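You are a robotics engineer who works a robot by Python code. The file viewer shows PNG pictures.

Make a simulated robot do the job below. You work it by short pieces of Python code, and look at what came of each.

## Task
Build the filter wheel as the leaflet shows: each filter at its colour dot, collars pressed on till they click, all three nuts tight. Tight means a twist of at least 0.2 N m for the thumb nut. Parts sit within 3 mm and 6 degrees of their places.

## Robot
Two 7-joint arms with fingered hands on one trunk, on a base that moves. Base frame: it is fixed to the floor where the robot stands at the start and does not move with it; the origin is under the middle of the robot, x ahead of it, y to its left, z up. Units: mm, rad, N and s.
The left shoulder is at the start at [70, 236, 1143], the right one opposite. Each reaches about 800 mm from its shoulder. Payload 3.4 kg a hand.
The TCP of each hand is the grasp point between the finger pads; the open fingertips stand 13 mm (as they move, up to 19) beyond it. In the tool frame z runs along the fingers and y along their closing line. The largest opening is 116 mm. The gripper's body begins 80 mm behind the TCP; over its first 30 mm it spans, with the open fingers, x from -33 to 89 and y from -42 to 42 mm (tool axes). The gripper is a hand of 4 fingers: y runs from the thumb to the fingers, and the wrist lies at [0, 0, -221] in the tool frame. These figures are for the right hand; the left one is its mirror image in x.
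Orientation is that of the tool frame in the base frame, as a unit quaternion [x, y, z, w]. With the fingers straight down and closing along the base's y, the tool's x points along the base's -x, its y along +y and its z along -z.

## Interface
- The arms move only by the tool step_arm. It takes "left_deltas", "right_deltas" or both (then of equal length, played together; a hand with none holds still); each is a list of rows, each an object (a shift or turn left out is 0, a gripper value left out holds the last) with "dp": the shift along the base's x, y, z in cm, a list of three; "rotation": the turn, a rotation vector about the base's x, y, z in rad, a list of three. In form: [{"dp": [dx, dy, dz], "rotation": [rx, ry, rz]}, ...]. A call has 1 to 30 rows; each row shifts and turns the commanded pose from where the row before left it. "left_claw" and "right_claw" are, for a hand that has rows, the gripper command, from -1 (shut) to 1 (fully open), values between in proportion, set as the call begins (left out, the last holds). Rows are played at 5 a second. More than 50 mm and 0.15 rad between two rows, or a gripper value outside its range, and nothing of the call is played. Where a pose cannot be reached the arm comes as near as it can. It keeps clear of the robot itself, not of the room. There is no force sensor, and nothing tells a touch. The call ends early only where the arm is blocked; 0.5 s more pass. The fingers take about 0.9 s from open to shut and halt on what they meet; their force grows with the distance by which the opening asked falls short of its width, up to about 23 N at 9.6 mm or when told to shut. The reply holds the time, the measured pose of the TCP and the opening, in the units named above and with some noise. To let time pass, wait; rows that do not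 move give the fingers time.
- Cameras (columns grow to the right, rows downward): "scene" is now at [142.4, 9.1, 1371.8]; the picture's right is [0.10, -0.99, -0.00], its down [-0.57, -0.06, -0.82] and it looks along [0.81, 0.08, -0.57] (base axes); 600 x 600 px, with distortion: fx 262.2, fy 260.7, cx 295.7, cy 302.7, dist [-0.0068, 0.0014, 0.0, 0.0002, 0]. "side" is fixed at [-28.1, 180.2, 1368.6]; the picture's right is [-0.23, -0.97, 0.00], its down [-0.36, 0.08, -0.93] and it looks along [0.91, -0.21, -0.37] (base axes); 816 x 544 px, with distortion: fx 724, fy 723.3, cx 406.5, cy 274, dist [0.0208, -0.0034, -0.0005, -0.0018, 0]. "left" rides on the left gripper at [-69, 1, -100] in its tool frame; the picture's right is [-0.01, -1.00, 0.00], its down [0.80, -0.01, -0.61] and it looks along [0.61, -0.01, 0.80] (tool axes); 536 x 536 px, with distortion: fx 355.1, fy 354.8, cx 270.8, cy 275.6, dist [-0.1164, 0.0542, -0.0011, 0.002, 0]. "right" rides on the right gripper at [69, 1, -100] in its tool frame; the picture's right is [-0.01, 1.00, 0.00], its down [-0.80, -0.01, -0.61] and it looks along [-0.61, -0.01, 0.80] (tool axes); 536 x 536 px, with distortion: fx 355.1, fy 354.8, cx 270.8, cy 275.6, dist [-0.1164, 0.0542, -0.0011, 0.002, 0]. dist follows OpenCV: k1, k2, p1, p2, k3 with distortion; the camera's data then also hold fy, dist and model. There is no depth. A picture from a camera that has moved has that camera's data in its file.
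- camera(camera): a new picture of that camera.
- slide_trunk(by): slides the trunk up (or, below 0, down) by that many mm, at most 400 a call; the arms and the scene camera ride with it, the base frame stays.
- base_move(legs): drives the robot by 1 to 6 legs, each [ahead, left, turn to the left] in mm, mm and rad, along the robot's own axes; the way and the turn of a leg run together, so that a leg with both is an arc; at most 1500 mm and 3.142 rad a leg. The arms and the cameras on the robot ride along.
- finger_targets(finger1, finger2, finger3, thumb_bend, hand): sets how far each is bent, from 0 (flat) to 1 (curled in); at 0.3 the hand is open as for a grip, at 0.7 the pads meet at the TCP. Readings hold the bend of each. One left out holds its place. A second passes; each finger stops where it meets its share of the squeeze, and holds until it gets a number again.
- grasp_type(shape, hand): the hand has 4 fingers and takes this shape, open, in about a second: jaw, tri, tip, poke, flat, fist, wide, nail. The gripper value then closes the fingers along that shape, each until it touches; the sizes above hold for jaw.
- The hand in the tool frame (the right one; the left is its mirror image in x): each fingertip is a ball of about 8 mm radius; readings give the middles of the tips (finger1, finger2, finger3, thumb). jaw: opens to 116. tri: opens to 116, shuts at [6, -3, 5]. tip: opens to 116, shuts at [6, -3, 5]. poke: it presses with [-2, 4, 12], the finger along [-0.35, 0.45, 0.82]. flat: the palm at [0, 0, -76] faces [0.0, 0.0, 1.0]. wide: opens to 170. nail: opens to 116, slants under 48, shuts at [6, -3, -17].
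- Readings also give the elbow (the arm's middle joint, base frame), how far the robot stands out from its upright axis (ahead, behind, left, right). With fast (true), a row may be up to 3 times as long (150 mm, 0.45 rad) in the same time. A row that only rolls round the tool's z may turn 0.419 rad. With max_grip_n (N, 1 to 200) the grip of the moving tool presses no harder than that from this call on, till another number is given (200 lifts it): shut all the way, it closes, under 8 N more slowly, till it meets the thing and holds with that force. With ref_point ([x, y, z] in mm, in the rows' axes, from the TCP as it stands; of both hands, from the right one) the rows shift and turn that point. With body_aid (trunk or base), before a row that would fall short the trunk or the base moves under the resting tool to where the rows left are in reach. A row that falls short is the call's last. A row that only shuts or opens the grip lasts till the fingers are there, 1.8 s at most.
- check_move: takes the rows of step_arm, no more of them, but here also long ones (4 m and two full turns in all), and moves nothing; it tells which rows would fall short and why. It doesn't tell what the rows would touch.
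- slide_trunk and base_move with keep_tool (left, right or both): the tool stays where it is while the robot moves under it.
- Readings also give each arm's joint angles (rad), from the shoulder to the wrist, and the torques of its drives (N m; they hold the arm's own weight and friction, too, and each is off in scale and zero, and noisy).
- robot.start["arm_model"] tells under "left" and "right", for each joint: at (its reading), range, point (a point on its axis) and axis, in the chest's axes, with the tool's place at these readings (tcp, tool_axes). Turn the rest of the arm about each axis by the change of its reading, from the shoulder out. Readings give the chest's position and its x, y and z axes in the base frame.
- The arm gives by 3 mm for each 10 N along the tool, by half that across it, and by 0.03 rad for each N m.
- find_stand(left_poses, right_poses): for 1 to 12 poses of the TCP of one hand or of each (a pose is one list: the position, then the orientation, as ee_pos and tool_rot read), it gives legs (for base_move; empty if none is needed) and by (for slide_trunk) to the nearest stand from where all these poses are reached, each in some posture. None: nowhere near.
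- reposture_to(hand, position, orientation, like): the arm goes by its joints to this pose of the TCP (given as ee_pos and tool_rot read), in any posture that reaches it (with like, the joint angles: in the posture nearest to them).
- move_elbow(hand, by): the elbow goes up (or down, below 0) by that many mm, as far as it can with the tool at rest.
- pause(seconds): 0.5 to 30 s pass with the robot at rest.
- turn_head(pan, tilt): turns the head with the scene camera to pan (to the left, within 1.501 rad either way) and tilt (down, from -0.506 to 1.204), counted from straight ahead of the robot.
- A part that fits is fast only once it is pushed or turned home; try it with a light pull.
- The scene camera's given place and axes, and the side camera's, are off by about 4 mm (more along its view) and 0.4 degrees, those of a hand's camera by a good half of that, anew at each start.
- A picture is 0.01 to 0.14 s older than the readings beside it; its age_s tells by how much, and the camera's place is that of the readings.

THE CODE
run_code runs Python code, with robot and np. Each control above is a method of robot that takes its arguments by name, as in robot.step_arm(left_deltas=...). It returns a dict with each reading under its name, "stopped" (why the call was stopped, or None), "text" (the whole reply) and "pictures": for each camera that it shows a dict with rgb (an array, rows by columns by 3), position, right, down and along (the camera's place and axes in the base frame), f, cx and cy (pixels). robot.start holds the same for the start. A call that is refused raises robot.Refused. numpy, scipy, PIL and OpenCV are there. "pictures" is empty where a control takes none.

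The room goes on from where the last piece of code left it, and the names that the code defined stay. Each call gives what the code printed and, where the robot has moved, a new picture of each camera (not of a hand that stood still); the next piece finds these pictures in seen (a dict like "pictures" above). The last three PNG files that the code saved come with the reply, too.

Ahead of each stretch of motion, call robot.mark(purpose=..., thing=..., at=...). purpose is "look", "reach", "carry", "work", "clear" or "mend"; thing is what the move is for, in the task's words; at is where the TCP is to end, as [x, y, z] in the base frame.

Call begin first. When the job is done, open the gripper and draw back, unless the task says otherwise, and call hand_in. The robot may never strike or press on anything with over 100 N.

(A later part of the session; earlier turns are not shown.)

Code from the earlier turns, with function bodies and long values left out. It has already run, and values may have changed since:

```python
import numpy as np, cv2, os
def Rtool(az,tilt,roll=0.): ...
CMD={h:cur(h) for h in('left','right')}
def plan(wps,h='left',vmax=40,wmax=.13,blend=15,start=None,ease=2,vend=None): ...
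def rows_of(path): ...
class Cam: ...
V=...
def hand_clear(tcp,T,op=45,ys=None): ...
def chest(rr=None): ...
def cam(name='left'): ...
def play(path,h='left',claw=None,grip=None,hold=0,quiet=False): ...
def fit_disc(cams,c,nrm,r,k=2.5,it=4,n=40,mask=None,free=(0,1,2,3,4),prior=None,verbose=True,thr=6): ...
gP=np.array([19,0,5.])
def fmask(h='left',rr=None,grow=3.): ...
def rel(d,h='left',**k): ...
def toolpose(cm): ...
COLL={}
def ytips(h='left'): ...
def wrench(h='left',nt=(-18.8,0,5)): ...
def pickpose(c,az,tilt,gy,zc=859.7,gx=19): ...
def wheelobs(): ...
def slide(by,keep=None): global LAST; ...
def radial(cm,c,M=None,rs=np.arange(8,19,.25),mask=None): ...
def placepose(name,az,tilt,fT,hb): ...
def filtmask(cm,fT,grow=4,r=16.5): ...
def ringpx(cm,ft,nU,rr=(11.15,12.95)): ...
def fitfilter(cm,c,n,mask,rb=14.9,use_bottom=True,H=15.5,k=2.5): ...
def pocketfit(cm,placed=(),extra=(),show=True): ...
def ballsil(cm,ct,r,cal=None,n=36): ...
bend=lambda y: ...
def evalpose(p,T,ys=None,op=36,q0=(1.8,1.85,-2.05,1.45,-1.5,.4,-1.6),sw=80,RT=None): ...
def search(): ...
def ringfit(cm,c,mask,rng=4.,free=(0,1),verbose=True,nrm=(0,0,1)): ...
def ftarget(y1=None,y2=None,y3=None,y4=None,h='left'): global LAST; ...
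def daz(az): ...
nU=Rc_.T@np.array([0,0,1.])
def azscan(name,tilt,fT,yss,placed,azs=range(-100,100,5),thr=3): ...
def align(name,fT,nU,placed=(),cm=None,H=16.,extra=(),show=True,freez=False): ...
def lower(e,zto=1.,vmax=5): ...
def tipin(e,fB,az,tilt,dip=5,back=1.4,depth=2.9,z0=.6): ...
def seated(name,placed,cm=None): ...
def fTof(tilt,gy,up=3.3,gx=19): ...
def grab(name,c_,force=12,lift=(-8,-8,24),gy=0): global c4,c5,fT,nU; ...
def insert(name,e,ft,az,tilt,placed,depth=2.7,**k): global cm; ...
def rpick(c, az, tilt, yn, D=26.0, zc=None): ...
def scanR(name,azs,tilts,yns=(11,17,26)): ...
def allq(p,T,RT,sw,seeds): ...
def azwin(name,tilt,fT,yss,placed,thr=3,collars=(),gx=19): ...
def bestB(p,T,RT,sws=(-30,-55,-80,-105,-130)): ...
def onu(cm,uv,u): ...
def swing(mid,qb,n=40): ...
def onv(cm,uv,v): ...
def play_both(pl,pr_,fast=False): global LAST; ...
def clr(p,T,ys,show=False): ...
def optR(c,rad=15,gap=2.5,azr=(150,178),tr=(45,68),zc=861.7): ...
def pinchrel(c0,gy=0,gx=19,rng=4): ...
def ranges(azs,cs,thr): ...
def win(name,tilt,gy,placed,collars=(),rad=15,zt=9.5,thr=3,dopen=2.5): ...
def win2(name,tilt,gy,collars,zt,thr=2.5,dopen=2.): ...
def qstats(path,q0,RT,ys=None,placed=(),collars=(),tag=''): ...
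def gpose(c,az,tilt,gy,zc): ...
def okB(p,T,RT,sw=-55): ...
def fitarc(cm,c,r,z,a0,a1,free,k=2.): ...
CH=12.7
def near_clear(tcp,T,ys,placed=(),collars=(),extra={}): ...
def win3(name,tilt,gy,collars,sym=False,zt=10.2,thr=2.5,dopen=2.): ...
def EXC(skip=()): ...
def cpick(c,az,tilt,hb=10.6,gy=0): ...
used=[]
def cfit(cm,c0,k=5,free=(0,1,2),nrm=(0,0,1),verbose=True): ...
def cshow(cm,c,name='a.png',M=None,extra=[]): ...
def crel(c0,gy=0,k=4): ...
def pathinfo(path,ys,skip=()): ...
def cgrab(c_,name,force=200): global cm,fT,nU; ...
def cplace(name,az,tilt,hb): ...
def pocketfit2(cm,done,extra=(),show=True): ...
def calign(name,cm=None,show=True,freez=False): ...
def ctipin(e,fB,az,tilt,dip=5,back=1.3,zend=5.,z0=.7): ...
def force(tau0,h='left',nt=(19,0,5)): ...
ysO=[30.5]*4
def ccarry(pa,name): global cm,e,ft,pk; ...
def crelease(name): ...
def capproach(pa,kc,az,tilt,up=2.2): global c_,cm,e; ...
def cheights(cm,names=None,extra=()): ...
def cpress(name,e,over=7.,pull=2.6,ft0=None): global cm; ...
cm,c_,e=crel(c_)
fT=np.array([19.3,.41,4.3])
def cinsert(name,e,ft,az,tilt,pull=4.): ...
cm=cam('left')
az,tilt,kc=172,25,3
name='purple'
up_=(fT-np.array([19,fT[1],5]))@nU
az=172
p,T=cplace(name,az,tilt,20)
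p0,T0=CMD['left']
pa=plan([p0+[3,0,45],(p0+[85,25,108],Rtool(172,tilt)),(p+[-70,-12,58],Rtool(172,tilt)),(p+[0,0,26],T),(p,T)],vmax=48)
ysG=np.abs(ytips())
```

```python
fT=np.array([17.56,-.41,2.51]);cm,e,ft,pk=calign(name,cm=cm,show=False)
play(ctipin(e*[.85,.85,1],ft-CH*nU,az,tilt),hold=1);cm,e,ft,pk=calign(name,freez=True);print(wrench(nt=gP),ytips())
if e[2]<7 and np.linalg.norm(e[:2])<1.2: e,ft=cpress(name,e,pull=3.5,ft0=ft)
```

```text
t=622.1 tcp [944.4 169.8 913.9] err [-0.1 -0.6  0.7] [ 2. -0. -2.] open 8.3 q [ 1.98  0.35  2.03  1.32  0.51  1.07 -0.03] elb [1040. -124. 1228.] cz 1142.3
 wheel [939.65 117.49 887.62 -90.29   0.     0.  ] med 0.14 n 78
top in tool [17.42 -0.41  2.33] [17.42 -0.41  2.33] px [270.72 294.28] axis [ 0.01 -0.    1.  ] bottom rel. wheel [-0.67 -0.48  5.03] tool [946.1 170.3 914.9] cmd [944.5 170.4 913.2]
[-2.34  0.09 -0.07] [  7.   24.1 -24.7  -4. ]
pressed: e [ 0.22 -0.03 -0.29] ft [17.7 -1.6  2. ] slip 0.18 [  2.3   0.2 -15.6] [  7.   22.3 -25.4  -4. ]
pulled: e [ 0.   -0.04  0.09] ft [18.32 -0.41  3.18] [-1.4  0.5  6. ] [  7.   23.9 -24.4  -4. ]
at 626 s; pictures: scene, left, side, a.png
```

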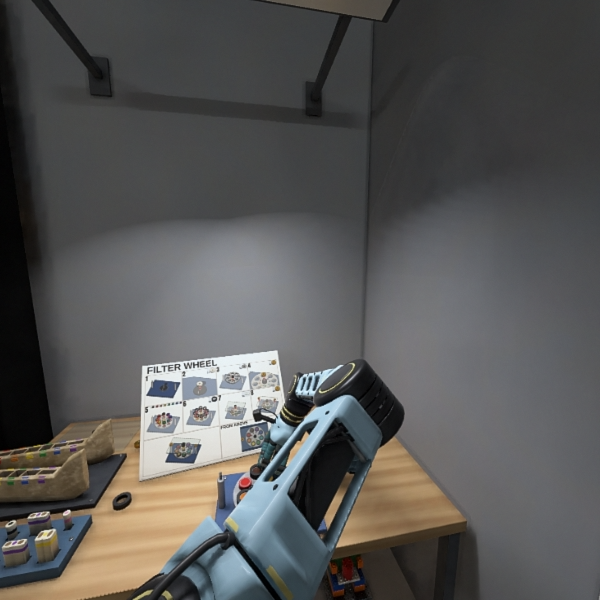

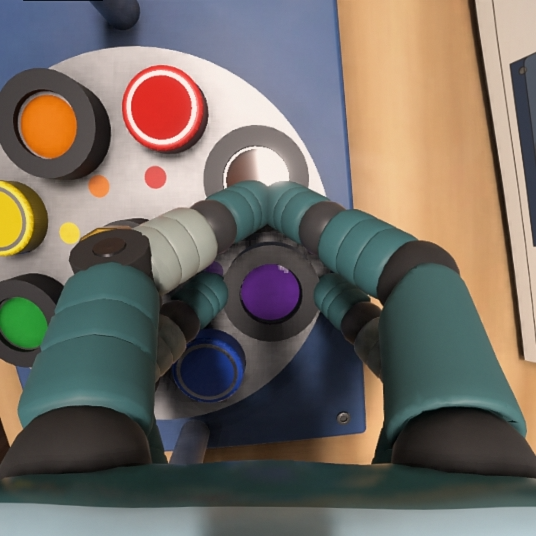

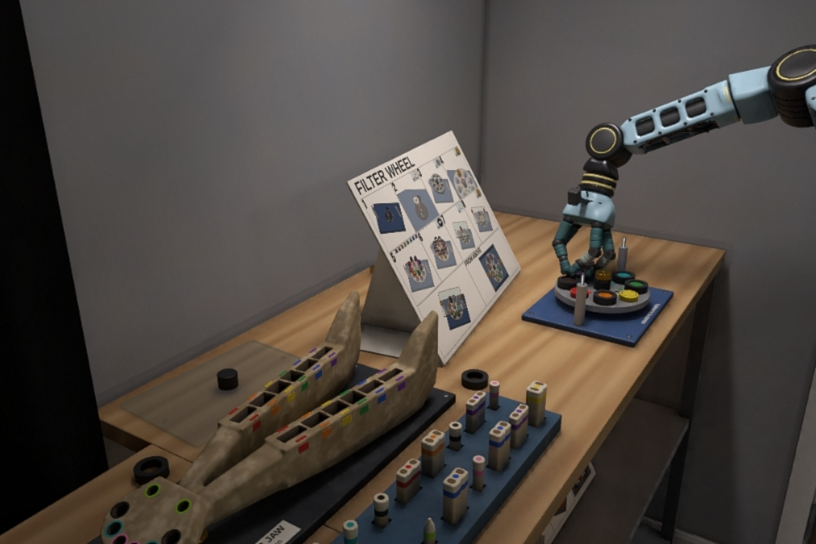

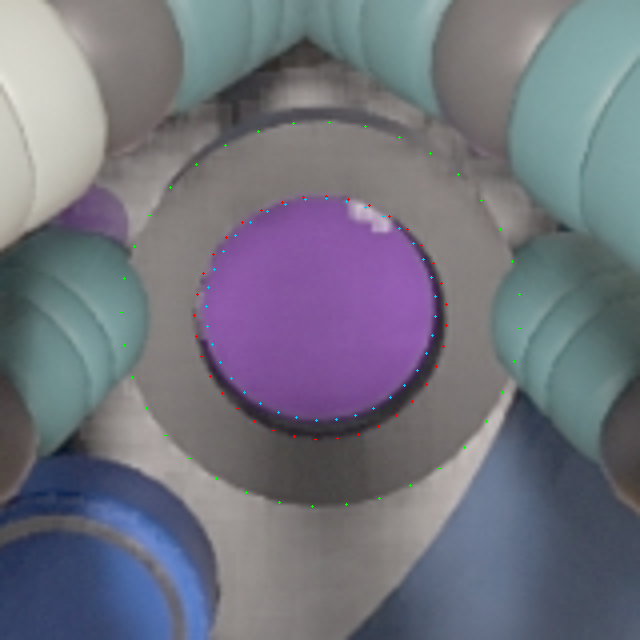

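```python
crelease(name);cm=cam('left');cheights(cm);V['pur_done']=cm
kc=0;tilt=25
for az in (132,136,140,144,148,160):
    p,T=cpick(COLL[kc],az,tilt);print(az,[round(hand_clear(p+[0,0,dz],T,ys=[31.5]*4)['obs']) for dz in (0,14,28,45)],[round(hand_clear(p+[dz*.5,-dz*.4,dz],T,ys=[31.5]*4)['obs']) for dz in (0,14,28,45)],okB(p,T,chest()))
print(list(V))
```

```text
open 0 [ 28.9  30.2 -30.1 -29. ] 627.9
 wheel [940.03 118.77 887.53 -90.25   0.     0.  ] med 0.12 n 84
{'orange': array([-0.16, -0.27, -0.21]), 'teal': array([ 3.86, -3.1 , -7.19]), 'brown': array([-0.01, -0.03, -0.43]), 'green': None, 'purple': array([ 0.16, -0.03, -0.25])}
132 [17, 16, 14, 17] [17, 20, 23, 35] 0.79
136 [18, 18, 17, 18] [18, 18, 22, 34] 0.8
140 [18, 19, 20, 20] [18, 15, 21, 34] 0.81
144 [16, 16, 22, 22] [16, 14, 20, 33] 0.82
148 [15, 14, 20, 24] [15, 13, 21, 33] 0.83
160 [11, 12, 19, 29] [11, 15, 24, 34] 0.85
['A', 'B', 'C', 'D', 'E', 'F', 'G', 'H', 'R0', 'L0', 'S3', 'R3', 'S5', 'I', 'J', 'K', 'M', 'N', 'O', 'SN', 'Q', 'R', 'T', 'U', 'W', 'cov1', 'y2', 'p2', 'cov2', 'sc_l', 'r1', 'sc_r', 'r2', 'r3', 'cR_a', 'cR_b', 'or_a', 'or_b', 'pur_done']
at 628 s; pictures: scene, left, side
```

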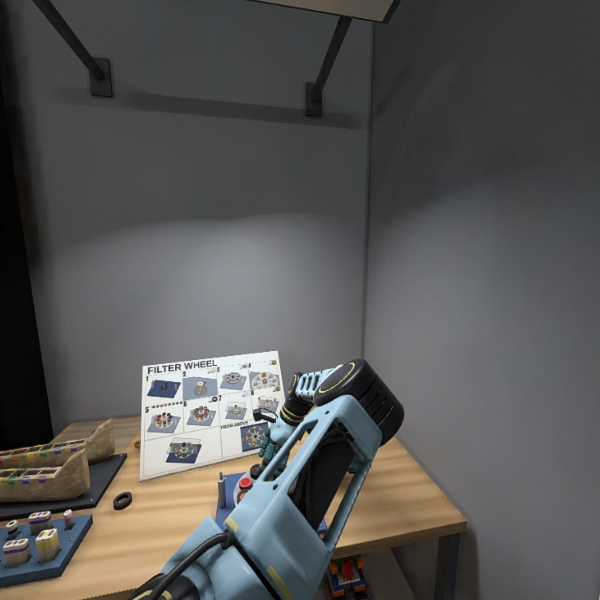

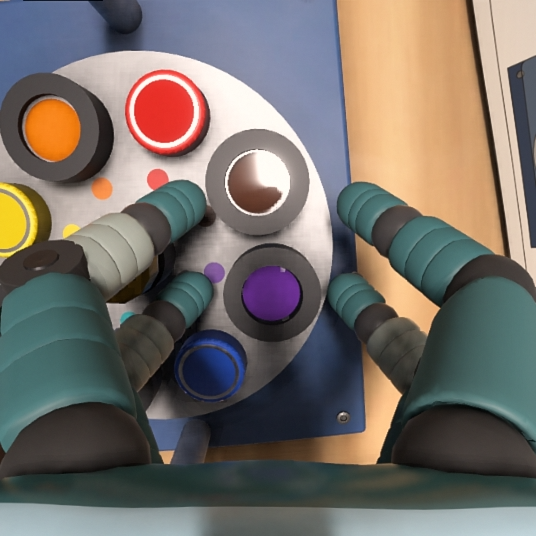

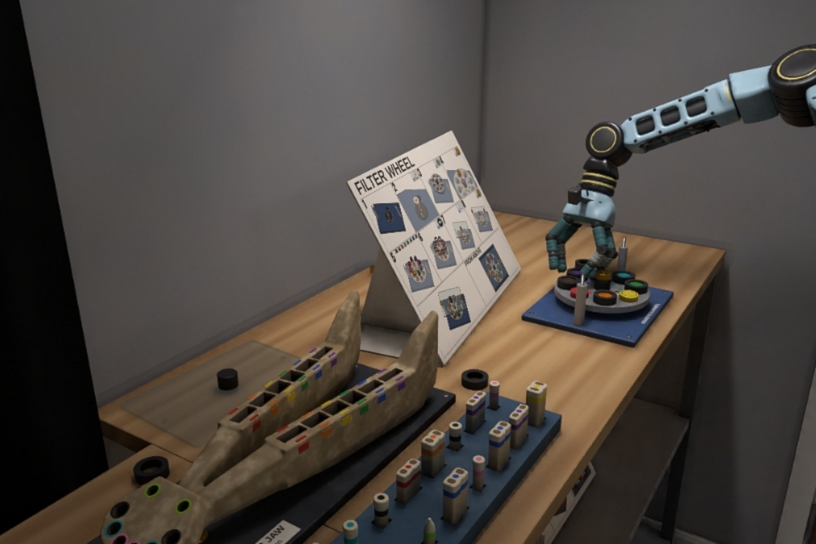

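```python
az=139
p,T=cpick(COLL[kc],az,tilt);p0,T0=CMD['left']
pa=plan([p0+[0,0,46],(p0+[-60,0,66],Rtool(167,25)),(p+[130,-30,100],Rtool(148,25)),(p+[26,-16,62],T),(p+[3,-2,30],T)],vmax=48)
q=pathinfo(pa,ysO)
print(robot.check_move(left_deltas=rows_of(pa))['text'][:600])
```

```text
near [2.9, 5.0, 23.3, 39.8, 18.0, 28.0, 71.1, 97.8, 92.1, 62.3, 34.8, 22.1]
obs [45, 53, 70, 39, 17, 26, 68, 95, 80, 59, 33, 22]
 n 12 jm 0.03(q1) err 0.5 arm 122 q [ 2.93  0.93  1.35  1.46  0.38  0.43 -1.33] elbow [ 811.  -61. 1283.]
every row is in reach
left fingertips at the last pose, as now bent (base frame): [[788.0, -85.0, 908.0], [789.0, -119.0, 892.0], [849.0, -115.0, 891.0], [845.0, -80.0, 907.0]]
at 628 s; pictures: scene, side
```

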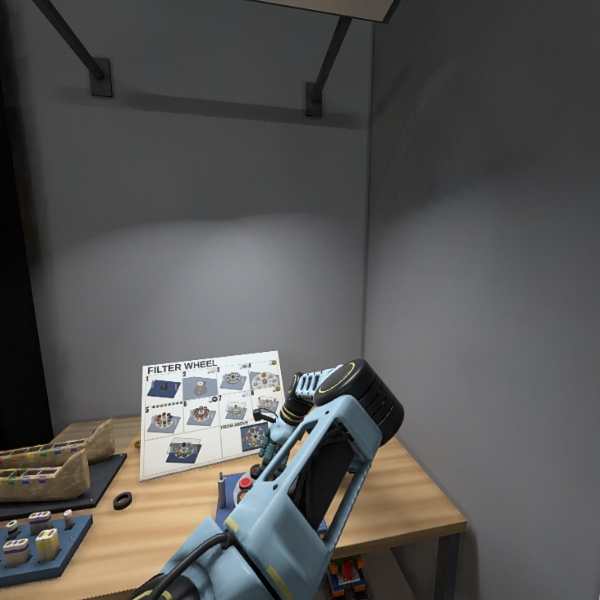

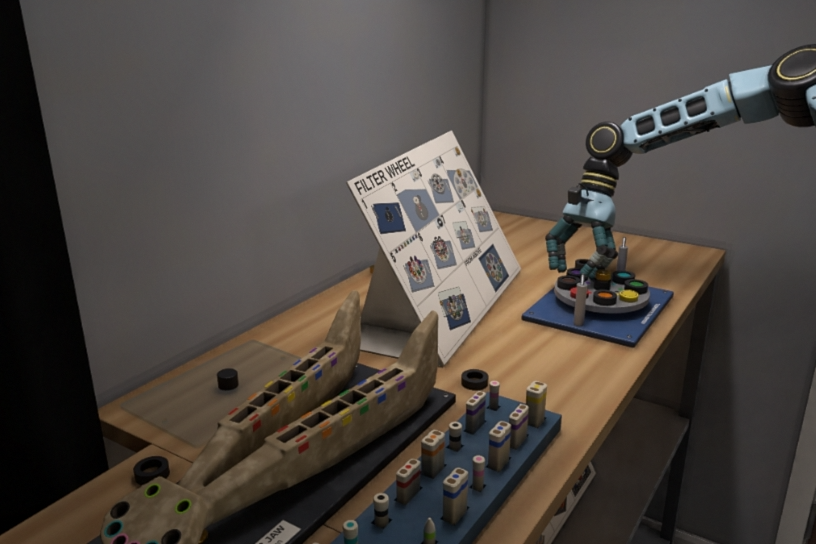

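```python
az=141
p,T=cpick(COLL[kc],az,tilt)
pa=plan([p0+[0,0,48],(p0+[-58,4,72],Rtool(168,25)),(p+[130,-26,104],Rtool(151,25)),(p+[26,-16,62],T),(p+[3,-2,30],T)],vmax=46)
q=pathinfo(pa,ysO)
capproach(pa,kc,az,tilt,up=1.8)
```

```text
near [2.9, 5.0, 22.9, 44.4, 35.4, 20.4, 49.3, 88.6, 107.0, 87.6, 60.1, 33.8, 22.1]
obs [45, 52, 72, 50, 36, 18, 47, 86, 92, 76, 55, 31, 24]
 n 13 jm 0.03(q1) err 0.5 arm 122 q [ 2.93  0.93  1.36  1.45  0.33  0.44 -1.25] elbow [ 811.  -60. 1283.]
t=630.9 tcp [588.8 192.5 901.7] err [-0.3 -1.9 -0.7] [ 4. -7. -2.] open 42.9 q [ 2.8   0.94  1.38  1.46  0.58  0.47 -1.43] elb [ 829.  -53. 1272.] cz 1143.2
 disc [599.37 185.57 861.52] n [0. 0. 1.] med 0.16 77
t=632.6 tcp [587.  196.  872.7] err [-0.3  0.3  0.3] [ 5. -6.  1.] open 46.7 q [ 2.72  1.03  1.43  1.43  0.7   0.44 -1.5 ] elb [ 827.  -43. 1253.] cz 1143.0
 disc [599.26 185.68 862.87] n [0. 0. 1.] med 0.2 75
collar top rel. pinch: along -0.3 y 1.26 up 0.74 | tool [588.  196.3 874.7] tips [ 31.1  31.3 -31.8 -30.6]
at 633 s; pictures: scene, left, side, a.png
```

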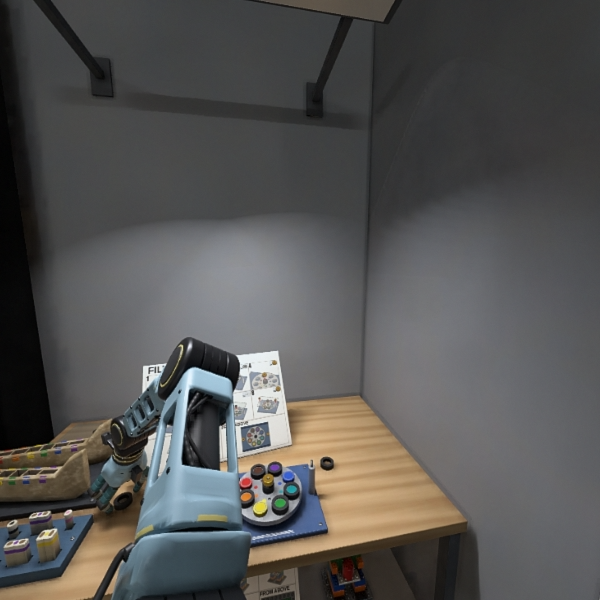

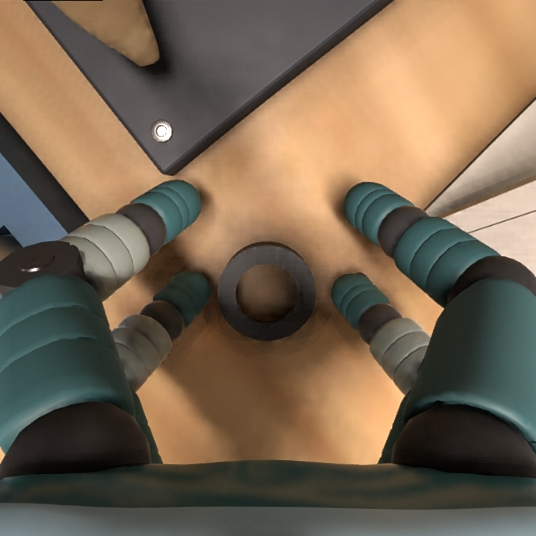

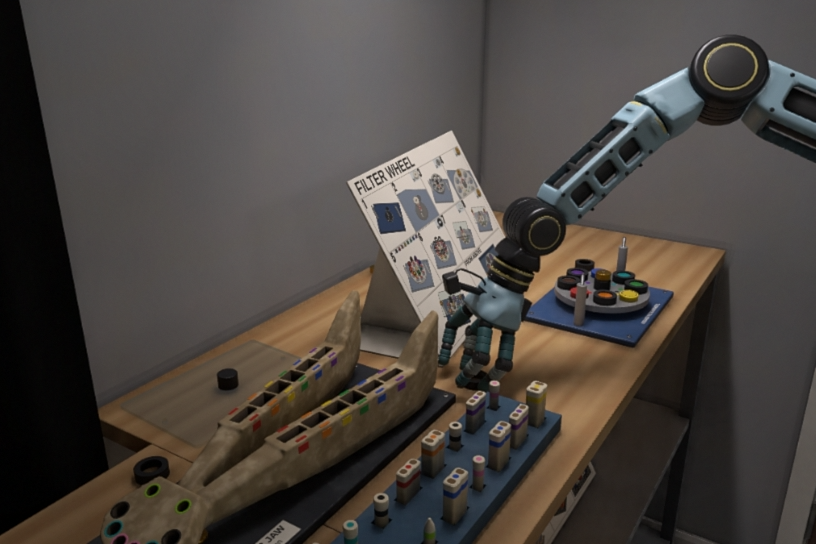

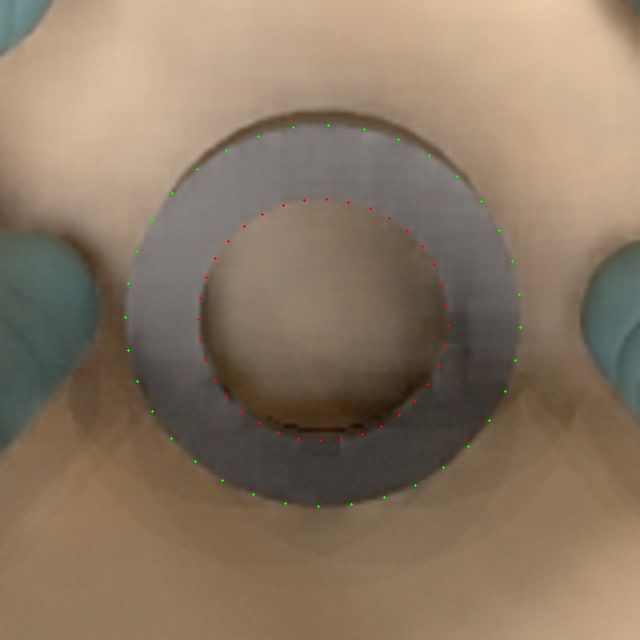

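```python
rel(np.array([0,0,-1.3])+.6*CMD['left'][1][:,1],quiet=True);cm,c_,e=crel(c_)
if 1.5<e[2]<2.8:
    name='yellow';cgrab(c_,name,force=12);used.append(kc)
    up_=(fT-np.array([19,fT[1],5]))@nU;print(up_)
    az=140;p,T=cplace(name,az,tilt,20);p0,T0=CMD['left']
    pa=plan([p0+[6,-4,40],(p0+[95,-45,112],Rtool(141,tilt)),(p+[-45,12,60],Rtool(140,tilt)),(p+[0,0,26],T),(p,T)],vmax=46)
    ysG=np.abs(ytips());pathinfo(pa,ysG);print([(a+b@fT).round() for a,b in pa])
```

```text
disc [598.38 185.83 861.94] n [0. 0. 1.] med 0.15 75
collar top rel. pinch: along -0.84 y 0.76 up 2.17 | tool [586.4 196.4 872.3] tips [ 31.1  31.3 -31.8 -30.6]
closed [  8.1  25.1 -22.9  -2.2] 638.9
 disc [598.69 184.24 861.84] n [0. 0. 1.] med 0.15 68
collar top rel. pinch: along -1.69 y 0.78 up 2.53 | tool [586.1 195.4 871.9] tips [  8.1  25.1 -22.9  -2.2]
[19.46  0.78  1.99] [-0.42 -0.   -0.91]
2.5309400677985203
near [163.4, 164.7, 162.1, 143.4, 123.3, 98.0, 67.0, 35.4, 20.4, 38.2, 39.8, 17.2, 12.5]
obs [18, 26, 40, 71, 107, 95, 64, 32, 18, 35, 39, 49, 48]
 n 13 jm 0.25(q1) err 0.3 arm 118 q [ 2.18 -0.04  1.99  2.09  0.84  0.6  -0.92] elbow [1064. -226. 1290.]
[array([599., 184., 861.]), array([602., 183., 876.]), array([614., 176., 907.]), array([644., 162., 932.]), array([674., 148., 957.]), array([707., 135., 973.]), array([746., 121., 975.]), array([785., 108., 976.]), array([825.,  95., 978.]), array([864.,  81., 979.]), array([898.,  72., 961.]), array([917.,  66., 935.]), array([918.,  66., 920.])]
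at 639 s; pictures: scene, left, side, a.png
```

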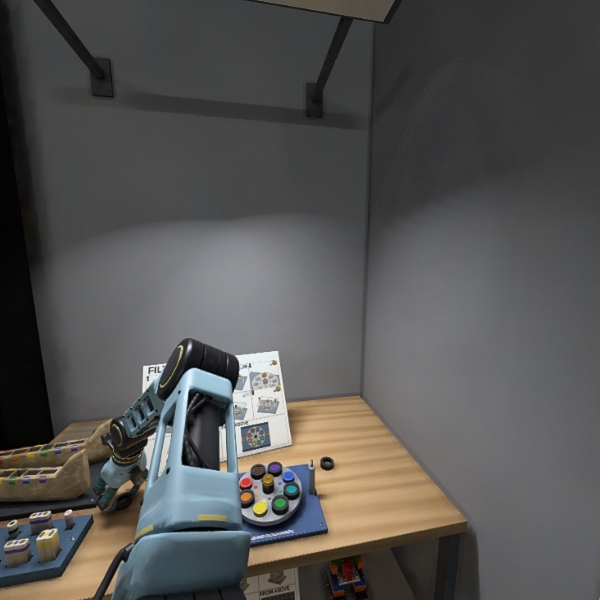

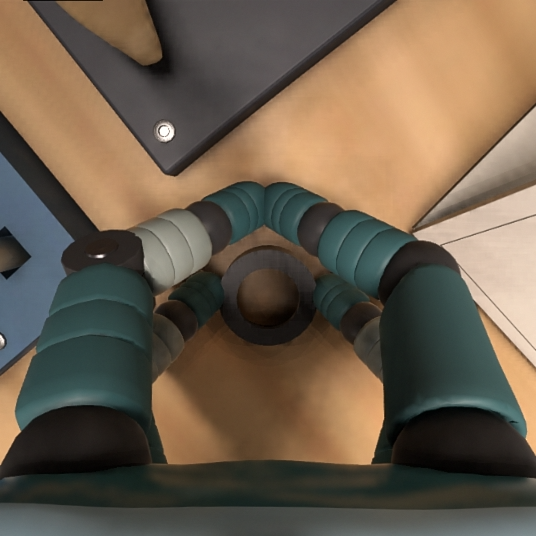

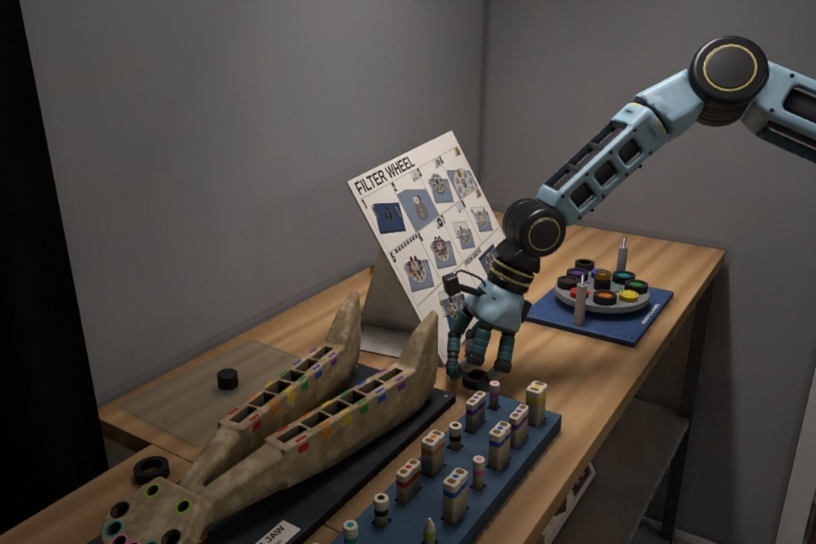

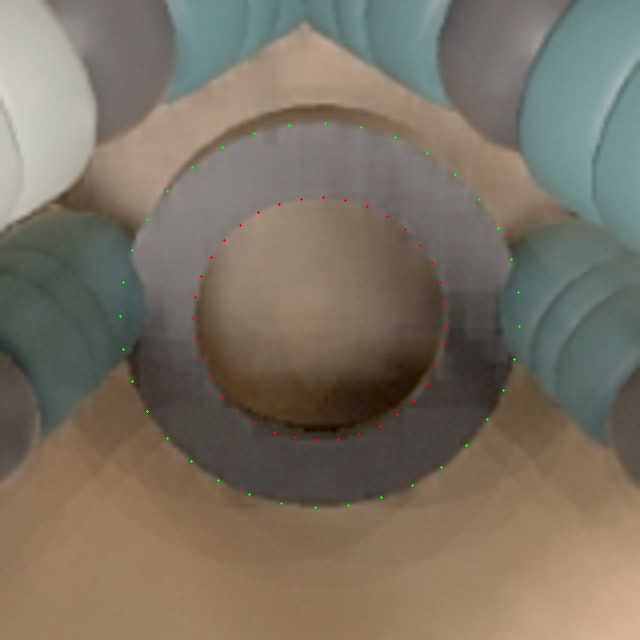

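```python
ccarry(pa,name)
```

```text
t=644.0 tcp [906.   78.4 931.7] err [0.7 0.8 2.2] [-2.  6. -5.] open 10.4 q [ 2.17 -0.04  1.98  2.09  0.86  0.61 -0.94] elb [1066. -226. 1287.] cz 1144.5
 wheel [940.11 116.95 887.04 -90.39   0.     0.  ] med 0.12 n 70
top in tool [19.68  0.73  1.89] [19.6   0.73  1.8 ] px [267.66 299.52] axis [0.01 0.   1.  ] bottom rel. wheel [ 1.26  0.43 21.37] tool [907.2  77.4 931.2] cmd [905.2  77.6 929.5]
t=646.2 tcp [903.9  78.7 921.2] err [-0.3  1.5  1.7] [ 0.  4. -5.] open 10.4 q [ 2.16 -0.03  2.    2.09  0.88  0.58 -0.95] elb [1067. -224. 1284.] cz 1144.5
 wheel [939.83 117.69 886.53 -90.2    0.     0.  ] med 0.16 n 63
top in tool [19.71  0.74  1.87] [19.61  0.74  1.76] px [267.63 299.61] axis [0.01 0.   1.  ] bottom rel. wheel [-0.15 -0.32 11.2 ] tool [905.6  77.3 920.5] cmd [904.2  77.2 919.5]
at 646 s; pictures: scene, left, side, a.png
```

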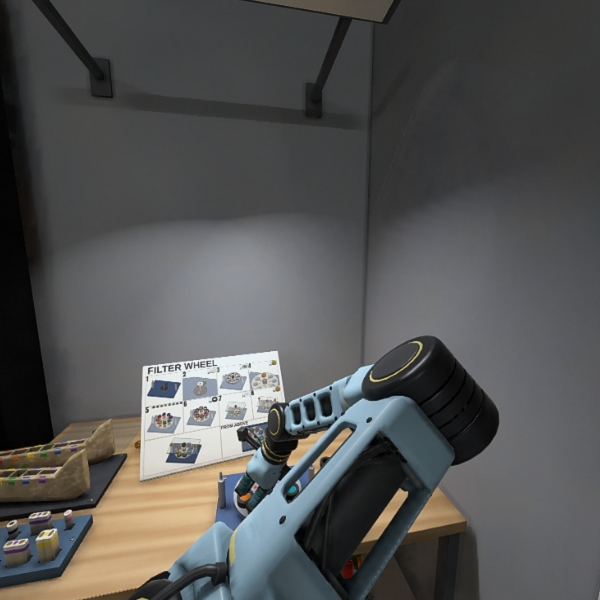

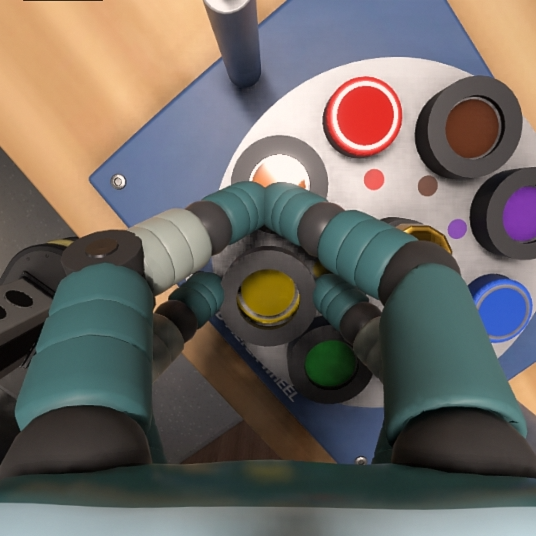

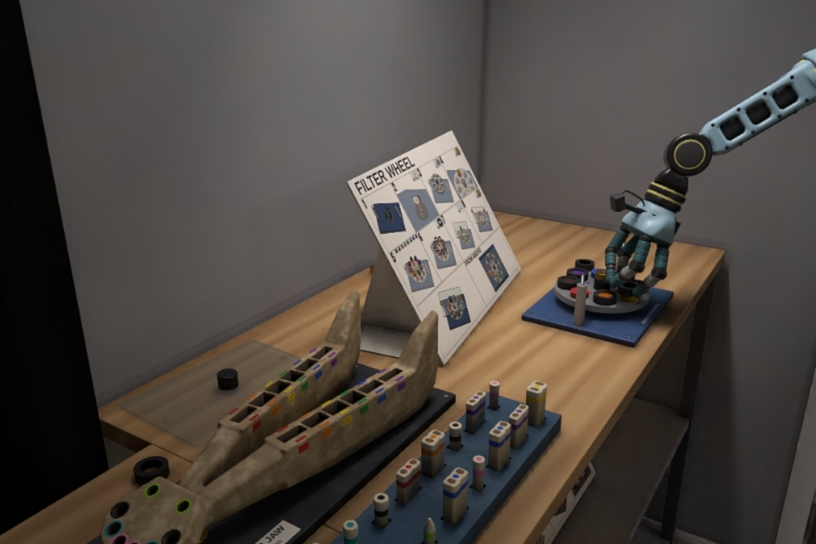

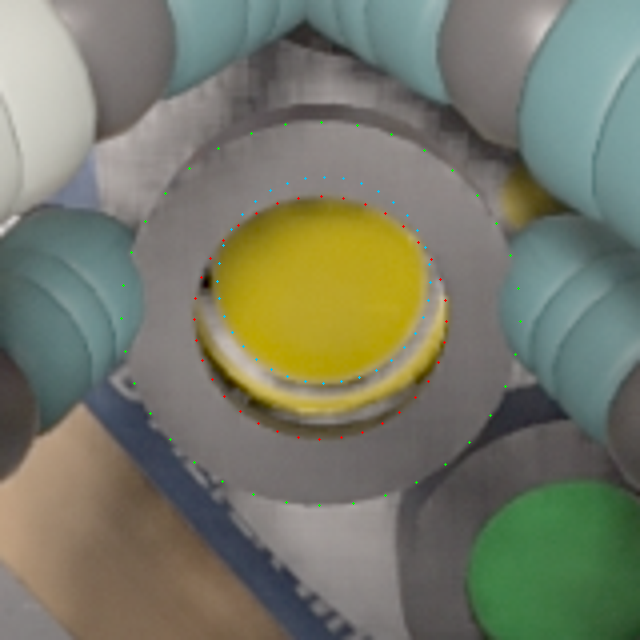

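```python
e,ft=cinsert(name,e,ft,az,tilt,pull=3.5)
```

```text
t=650.9 tcp [904.3  76.9 916.9] err [-0.  -0.6  3.6] [-1. -1. -1.] open 10.4 q [ 2.16 -0.01  2.02  2.09  0.89  0.56 -0.96] elb [1068. -217. 1286.] cz 1144.5
 wheel [940.5  117.3  887.2  -90.31   0.     0.  ] med 0.16 n 65
top in tool [19.59  0.79  1.58] [19.59  0.79  1.58] px [267.49 299.87] axis [0. 0. 1.] bottom rel. wheel [0.35 0.21 5.44] tool [906.6  77.6 915.1] cmd [904.4  77.5 913.3]
[-1.68  0.99  0.01] [  8.1  25.1 -22.9  -2.2]
pressed: e [ 0.16 -0.1  -0.3 ] ft [19.19  0.67  0.88] slip 0.81 [ -0.   -4.2 -14.9] [  8.1  25.1 -22.8  -2.2]
pulled: e [ 0.07 -0.15 -0.18] ft [20.18  0.63  2.49] [-0.4 -0.4  6.5] [  8.1  25.1 -22.6  -2.2]
at 655 s; pictures: scene, left, side, a.png
```

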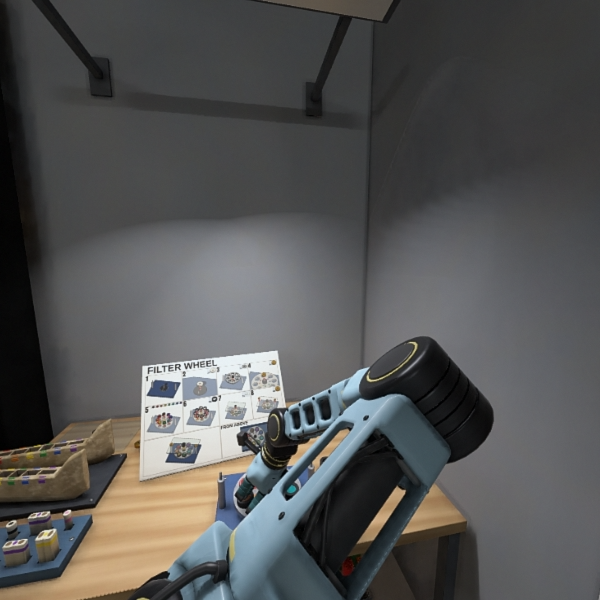

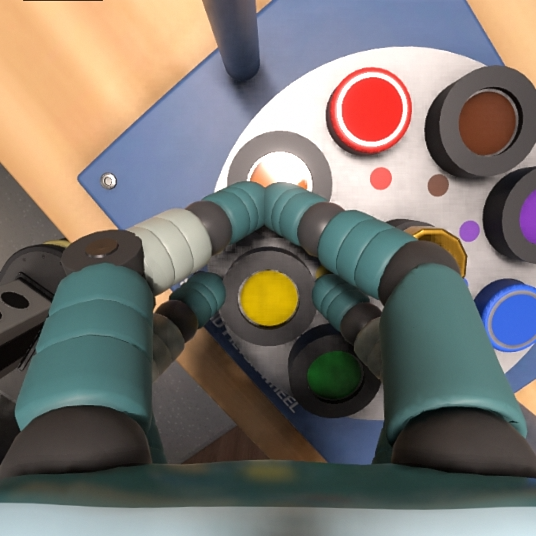

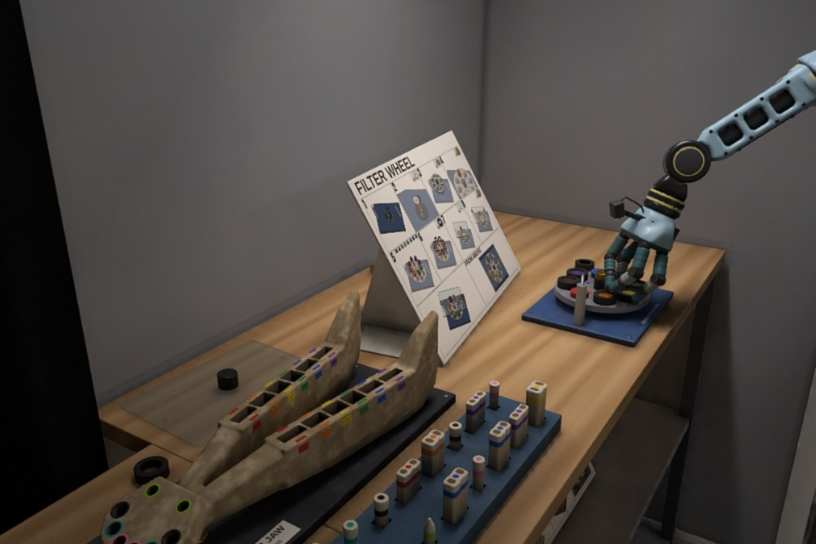

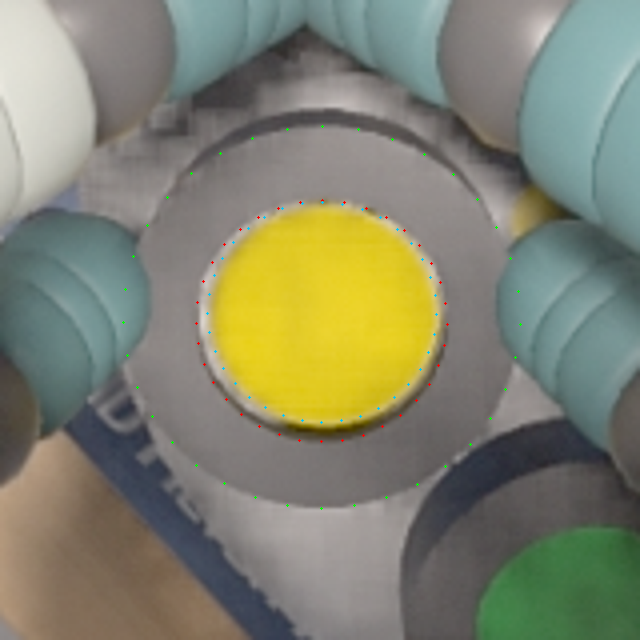

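```python
crelease(name);cm=cam('left');cheights(cm);V['yel_done']=cm
kc='R';az=120
p,T=cpick(COLL[kc],az,tilt);p0,T0=CMD['left']
pa=plan([p0+[0,0,46],(p0+[45,35,66],Rtool(136,25)),(p+[-40,-22,104],Rtool(123,25)),(p+[-2,-2,62],T),(p+[0,0,28],T)],vmax=44)
q=pathinfo(pa,ysO)
```

```text
open 0 [ 29.8  30.  -29.8 -29.7] 656.7
 wheel [940.18 117.24 887.3  -90.06   0.     0.  ] med 0.17 n 80
{'orange': array([-0.02, -0.02, -0.83]), 'teal': array([-41.88,   5.35,  53.7 ]), 'brown': array([ 0.13,  0.33, -0.26]), 'green': array([ 0.32, -0.12, -0.39]), 'yellow': array([ 0.12, -0.11, -0.37])}
near [2.9, 5.9, 20.0, 36.5, 39.6, 36.6, 30.9, 38.6, 34.2, 34.3, 20.3]
obs [48, 48, 54, 50, 36, 35, 28, 36, 33, 35, 36]
 n 11 jm 0.32(q2) err 0.2 arm 142 q [ 1.78  0.25  2.04  1.02  0.75  0.95 -0.69] elbow [1070. -147. 1187.]
at 657 s; pictures: scene, left, side
```

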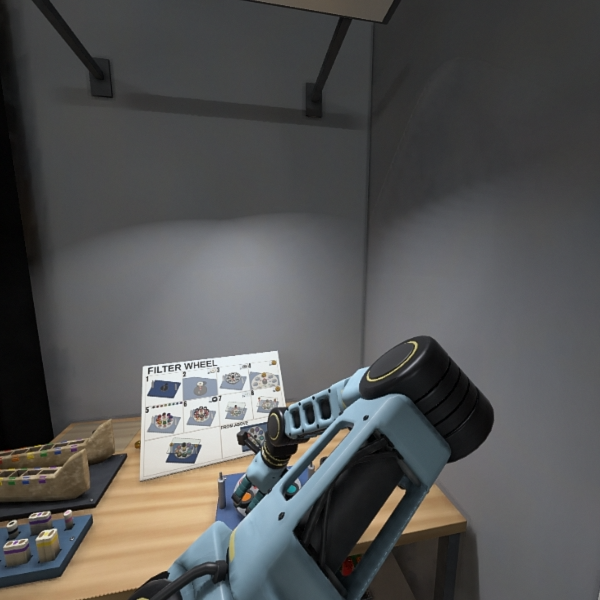

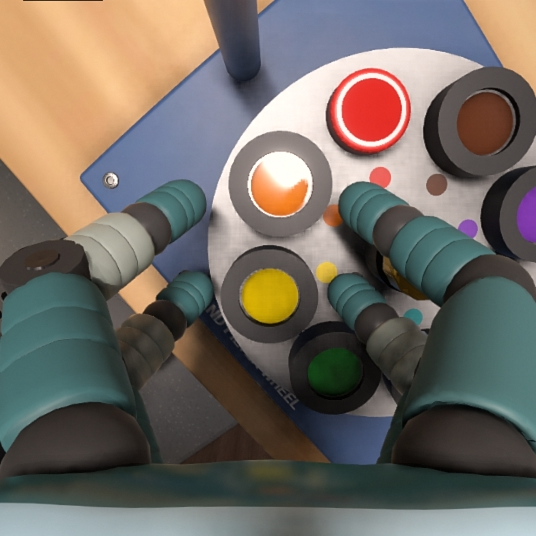

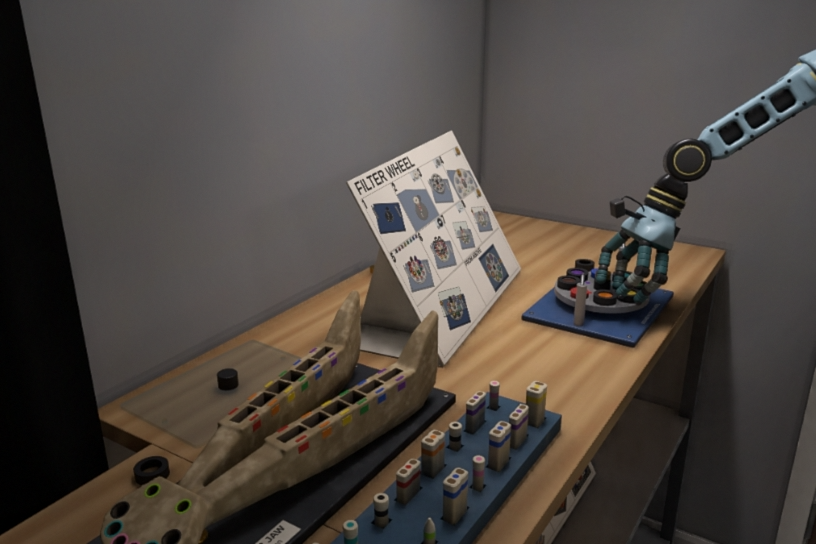

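```python
YAWT=-90.2
capproach(pa,kc,az,tilt,up=2.0)
```

```text
t=659.2 tcp [1107.3  219.8  900.1] err [ 0.6  2.  -0.3] [-3.  3.  2.] open 43.1 q [ 1.77  0.26  2.03  1.    0.77  0.96 -0.69] elb [1071. -147. 1181.] cz 1144.6
 disc [1112.62  205.29  860.85] n [0. 0. 1.] med 0.18 78
t=660.7 tcp [1105.5  218.1  872.9] err [0.8 0.7 1. ] [-1.  1.  1.] open 46.7 q [ 1.72  0.26  2.06  1.    0.79  0.91 -0.69] elb [1072. -146. 1170.] cz 1144.6
 disc [1115.56  204.58  858.34] n [0. 0. 1.] med 0.17 66
collar top rel. pinch: along -0.29 y 0.14 up -1.55 | tool [1108.   218.   872.5] tips [ 30.6  31.7 -32.  -31.2]
at 661 s; pictures: scene, left, side, a.png
```

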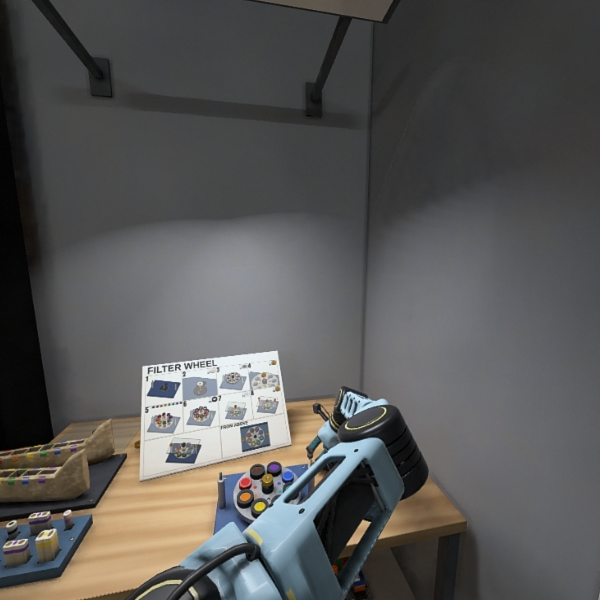

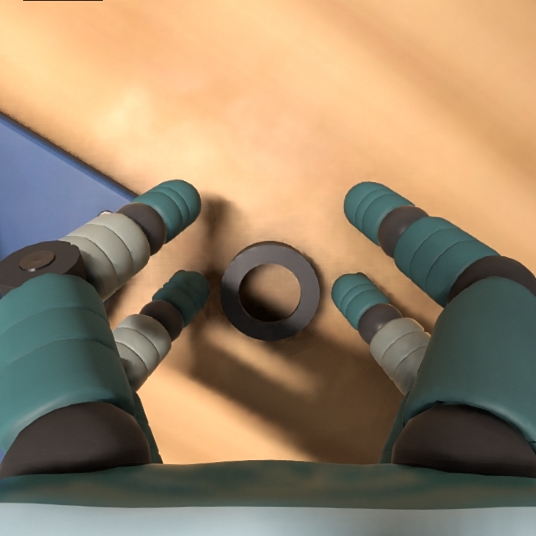

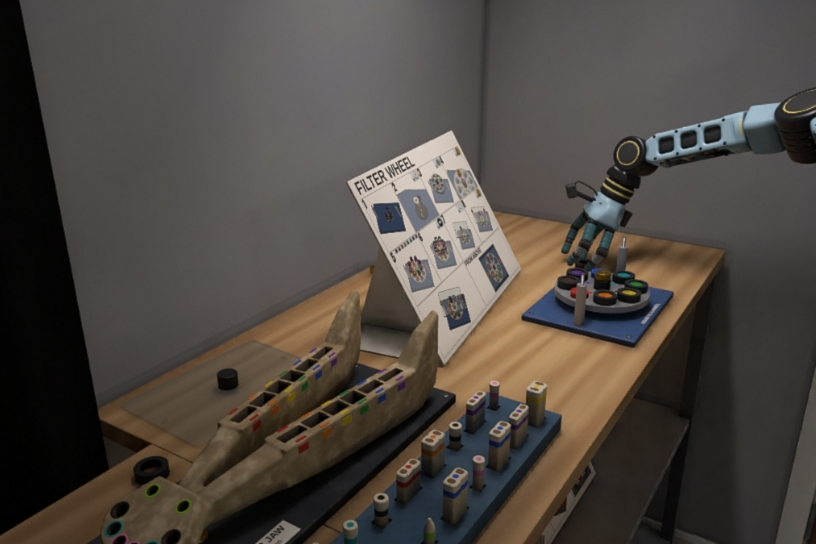

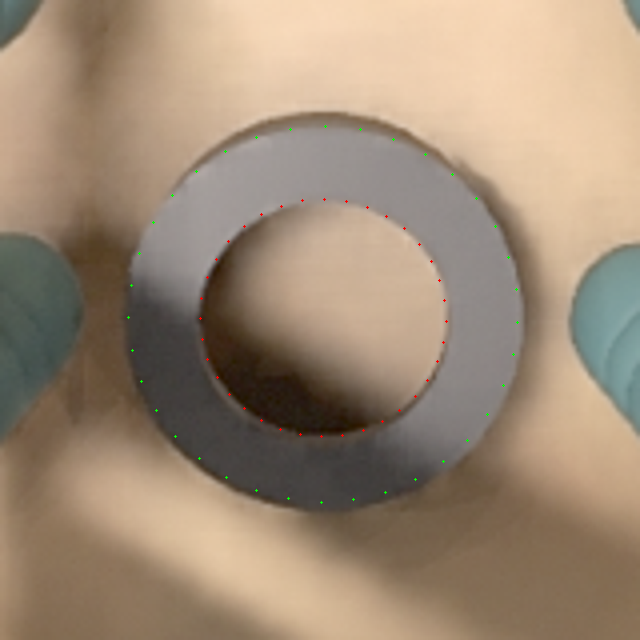

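```python
fm=fmask(grow=1.5);pc,Rc_=toolpose(cm)
for z in (861,862,863):
    o=cm.pose()[1];c0=o+(c_-o)*(z-o[2])/(c_[2]-o[2])
    c1,_=fit_disc([cm],c0,(0,0,1),[12,19],k=1.5,free=(0,1,2),mask=fm,thr=4);print((c1-(pc+Rc_@np.array([19,0,5.]))).round(2))
cshow(cm,c1)
```

```text
disc [1115.38  204.88  861.69] n [0. 0. 1.] med 0.14 69
[-0.15 -0.01  1.8 ]
 disc [1115.38  204.88  861.69] n [0. 0. 1.] med 0.14 69
[-0.15 -0.01  1.8 ]
 disc [1115.38  204.88  861.69] n [0. 0. 1.] med 0.14 69
[-0.15 -0.01  1.8 ]
at 661 s; pictures: a.png
```

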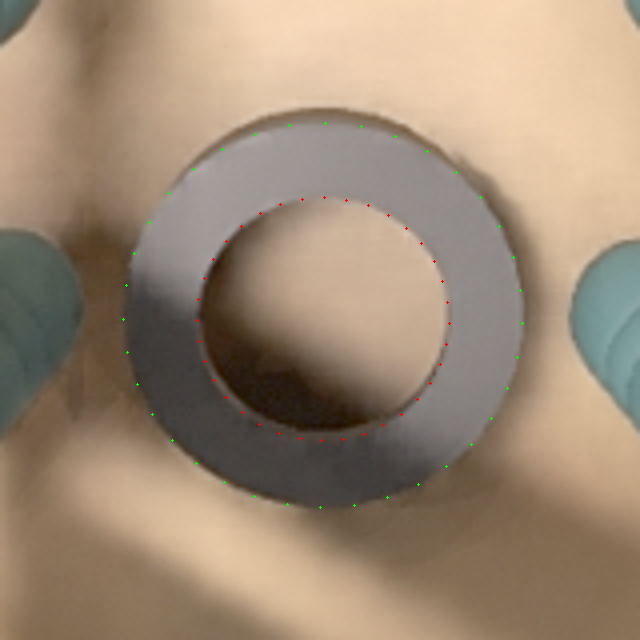

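```python
name='blue';cgrab(c1,name,force=12);used.append(kc)
up_=(fT-np.array([19,fT[1],5]))@nU;print(up_)
az=125;p,T=cplace(name,az,tilt,20);p0,T0=CMD['left']
pa=plan([p0+[0,0,45],(p0+[-25,-5,92],Rtool(121,tilt)),(p+[22,18,52],Rtool(124,tilt)),(p+[0,0,24],T),(p,T)],vmax=38)
ysG=np.abs(ytips());pathinfo(pa,ysG);print([(a+b@fT).round() for a,b in pa])
```

```text
closed [  6.1  24.1 -24.4  -3.5] 666.5
 disc [1115.97  204.72  862.43] n [0. 0. 1.] med 0.13 62
collar top rel. pinch: along -0.36 y -0.24 up 2.23 | tool [1108.   218.   872.8] tips [  6.1  24.1 -24.4  -3.5]
[18.38 -0.24  2.83] [-0.42 -0.   -0.91]
2.2274931854152866
near [37.5, 37.5, 37.1, 37.8, 42.4, 40.4, 46.8, 39.0, 15.5, 12.0]
obs [38, 38, 38, 37, 40, 38, 44, 37, 26, 19]
 n 10 jm 0.44(q2) err 0.1 arm 117 q [ 2.08  0.06  2.01  1.74  0.82  0.68 -1.01] elbow [1069. -197. 1267.]
[array([1113.,  204.,  862.]), array([1113.,  204.,  874.]), array([1111.,  204.,  903.]), array([1099.,  201.,  933.]), array([1079.,  194.,  955.]), array([1051.,  178.,  962.]), array([1024.,  162.,  969.]), array([1002.,  146.,  956.]), array([992., 139., 932.]), array([992., 139., 920.])]
at 667 s; pictures: scene, left, side, a.png
```

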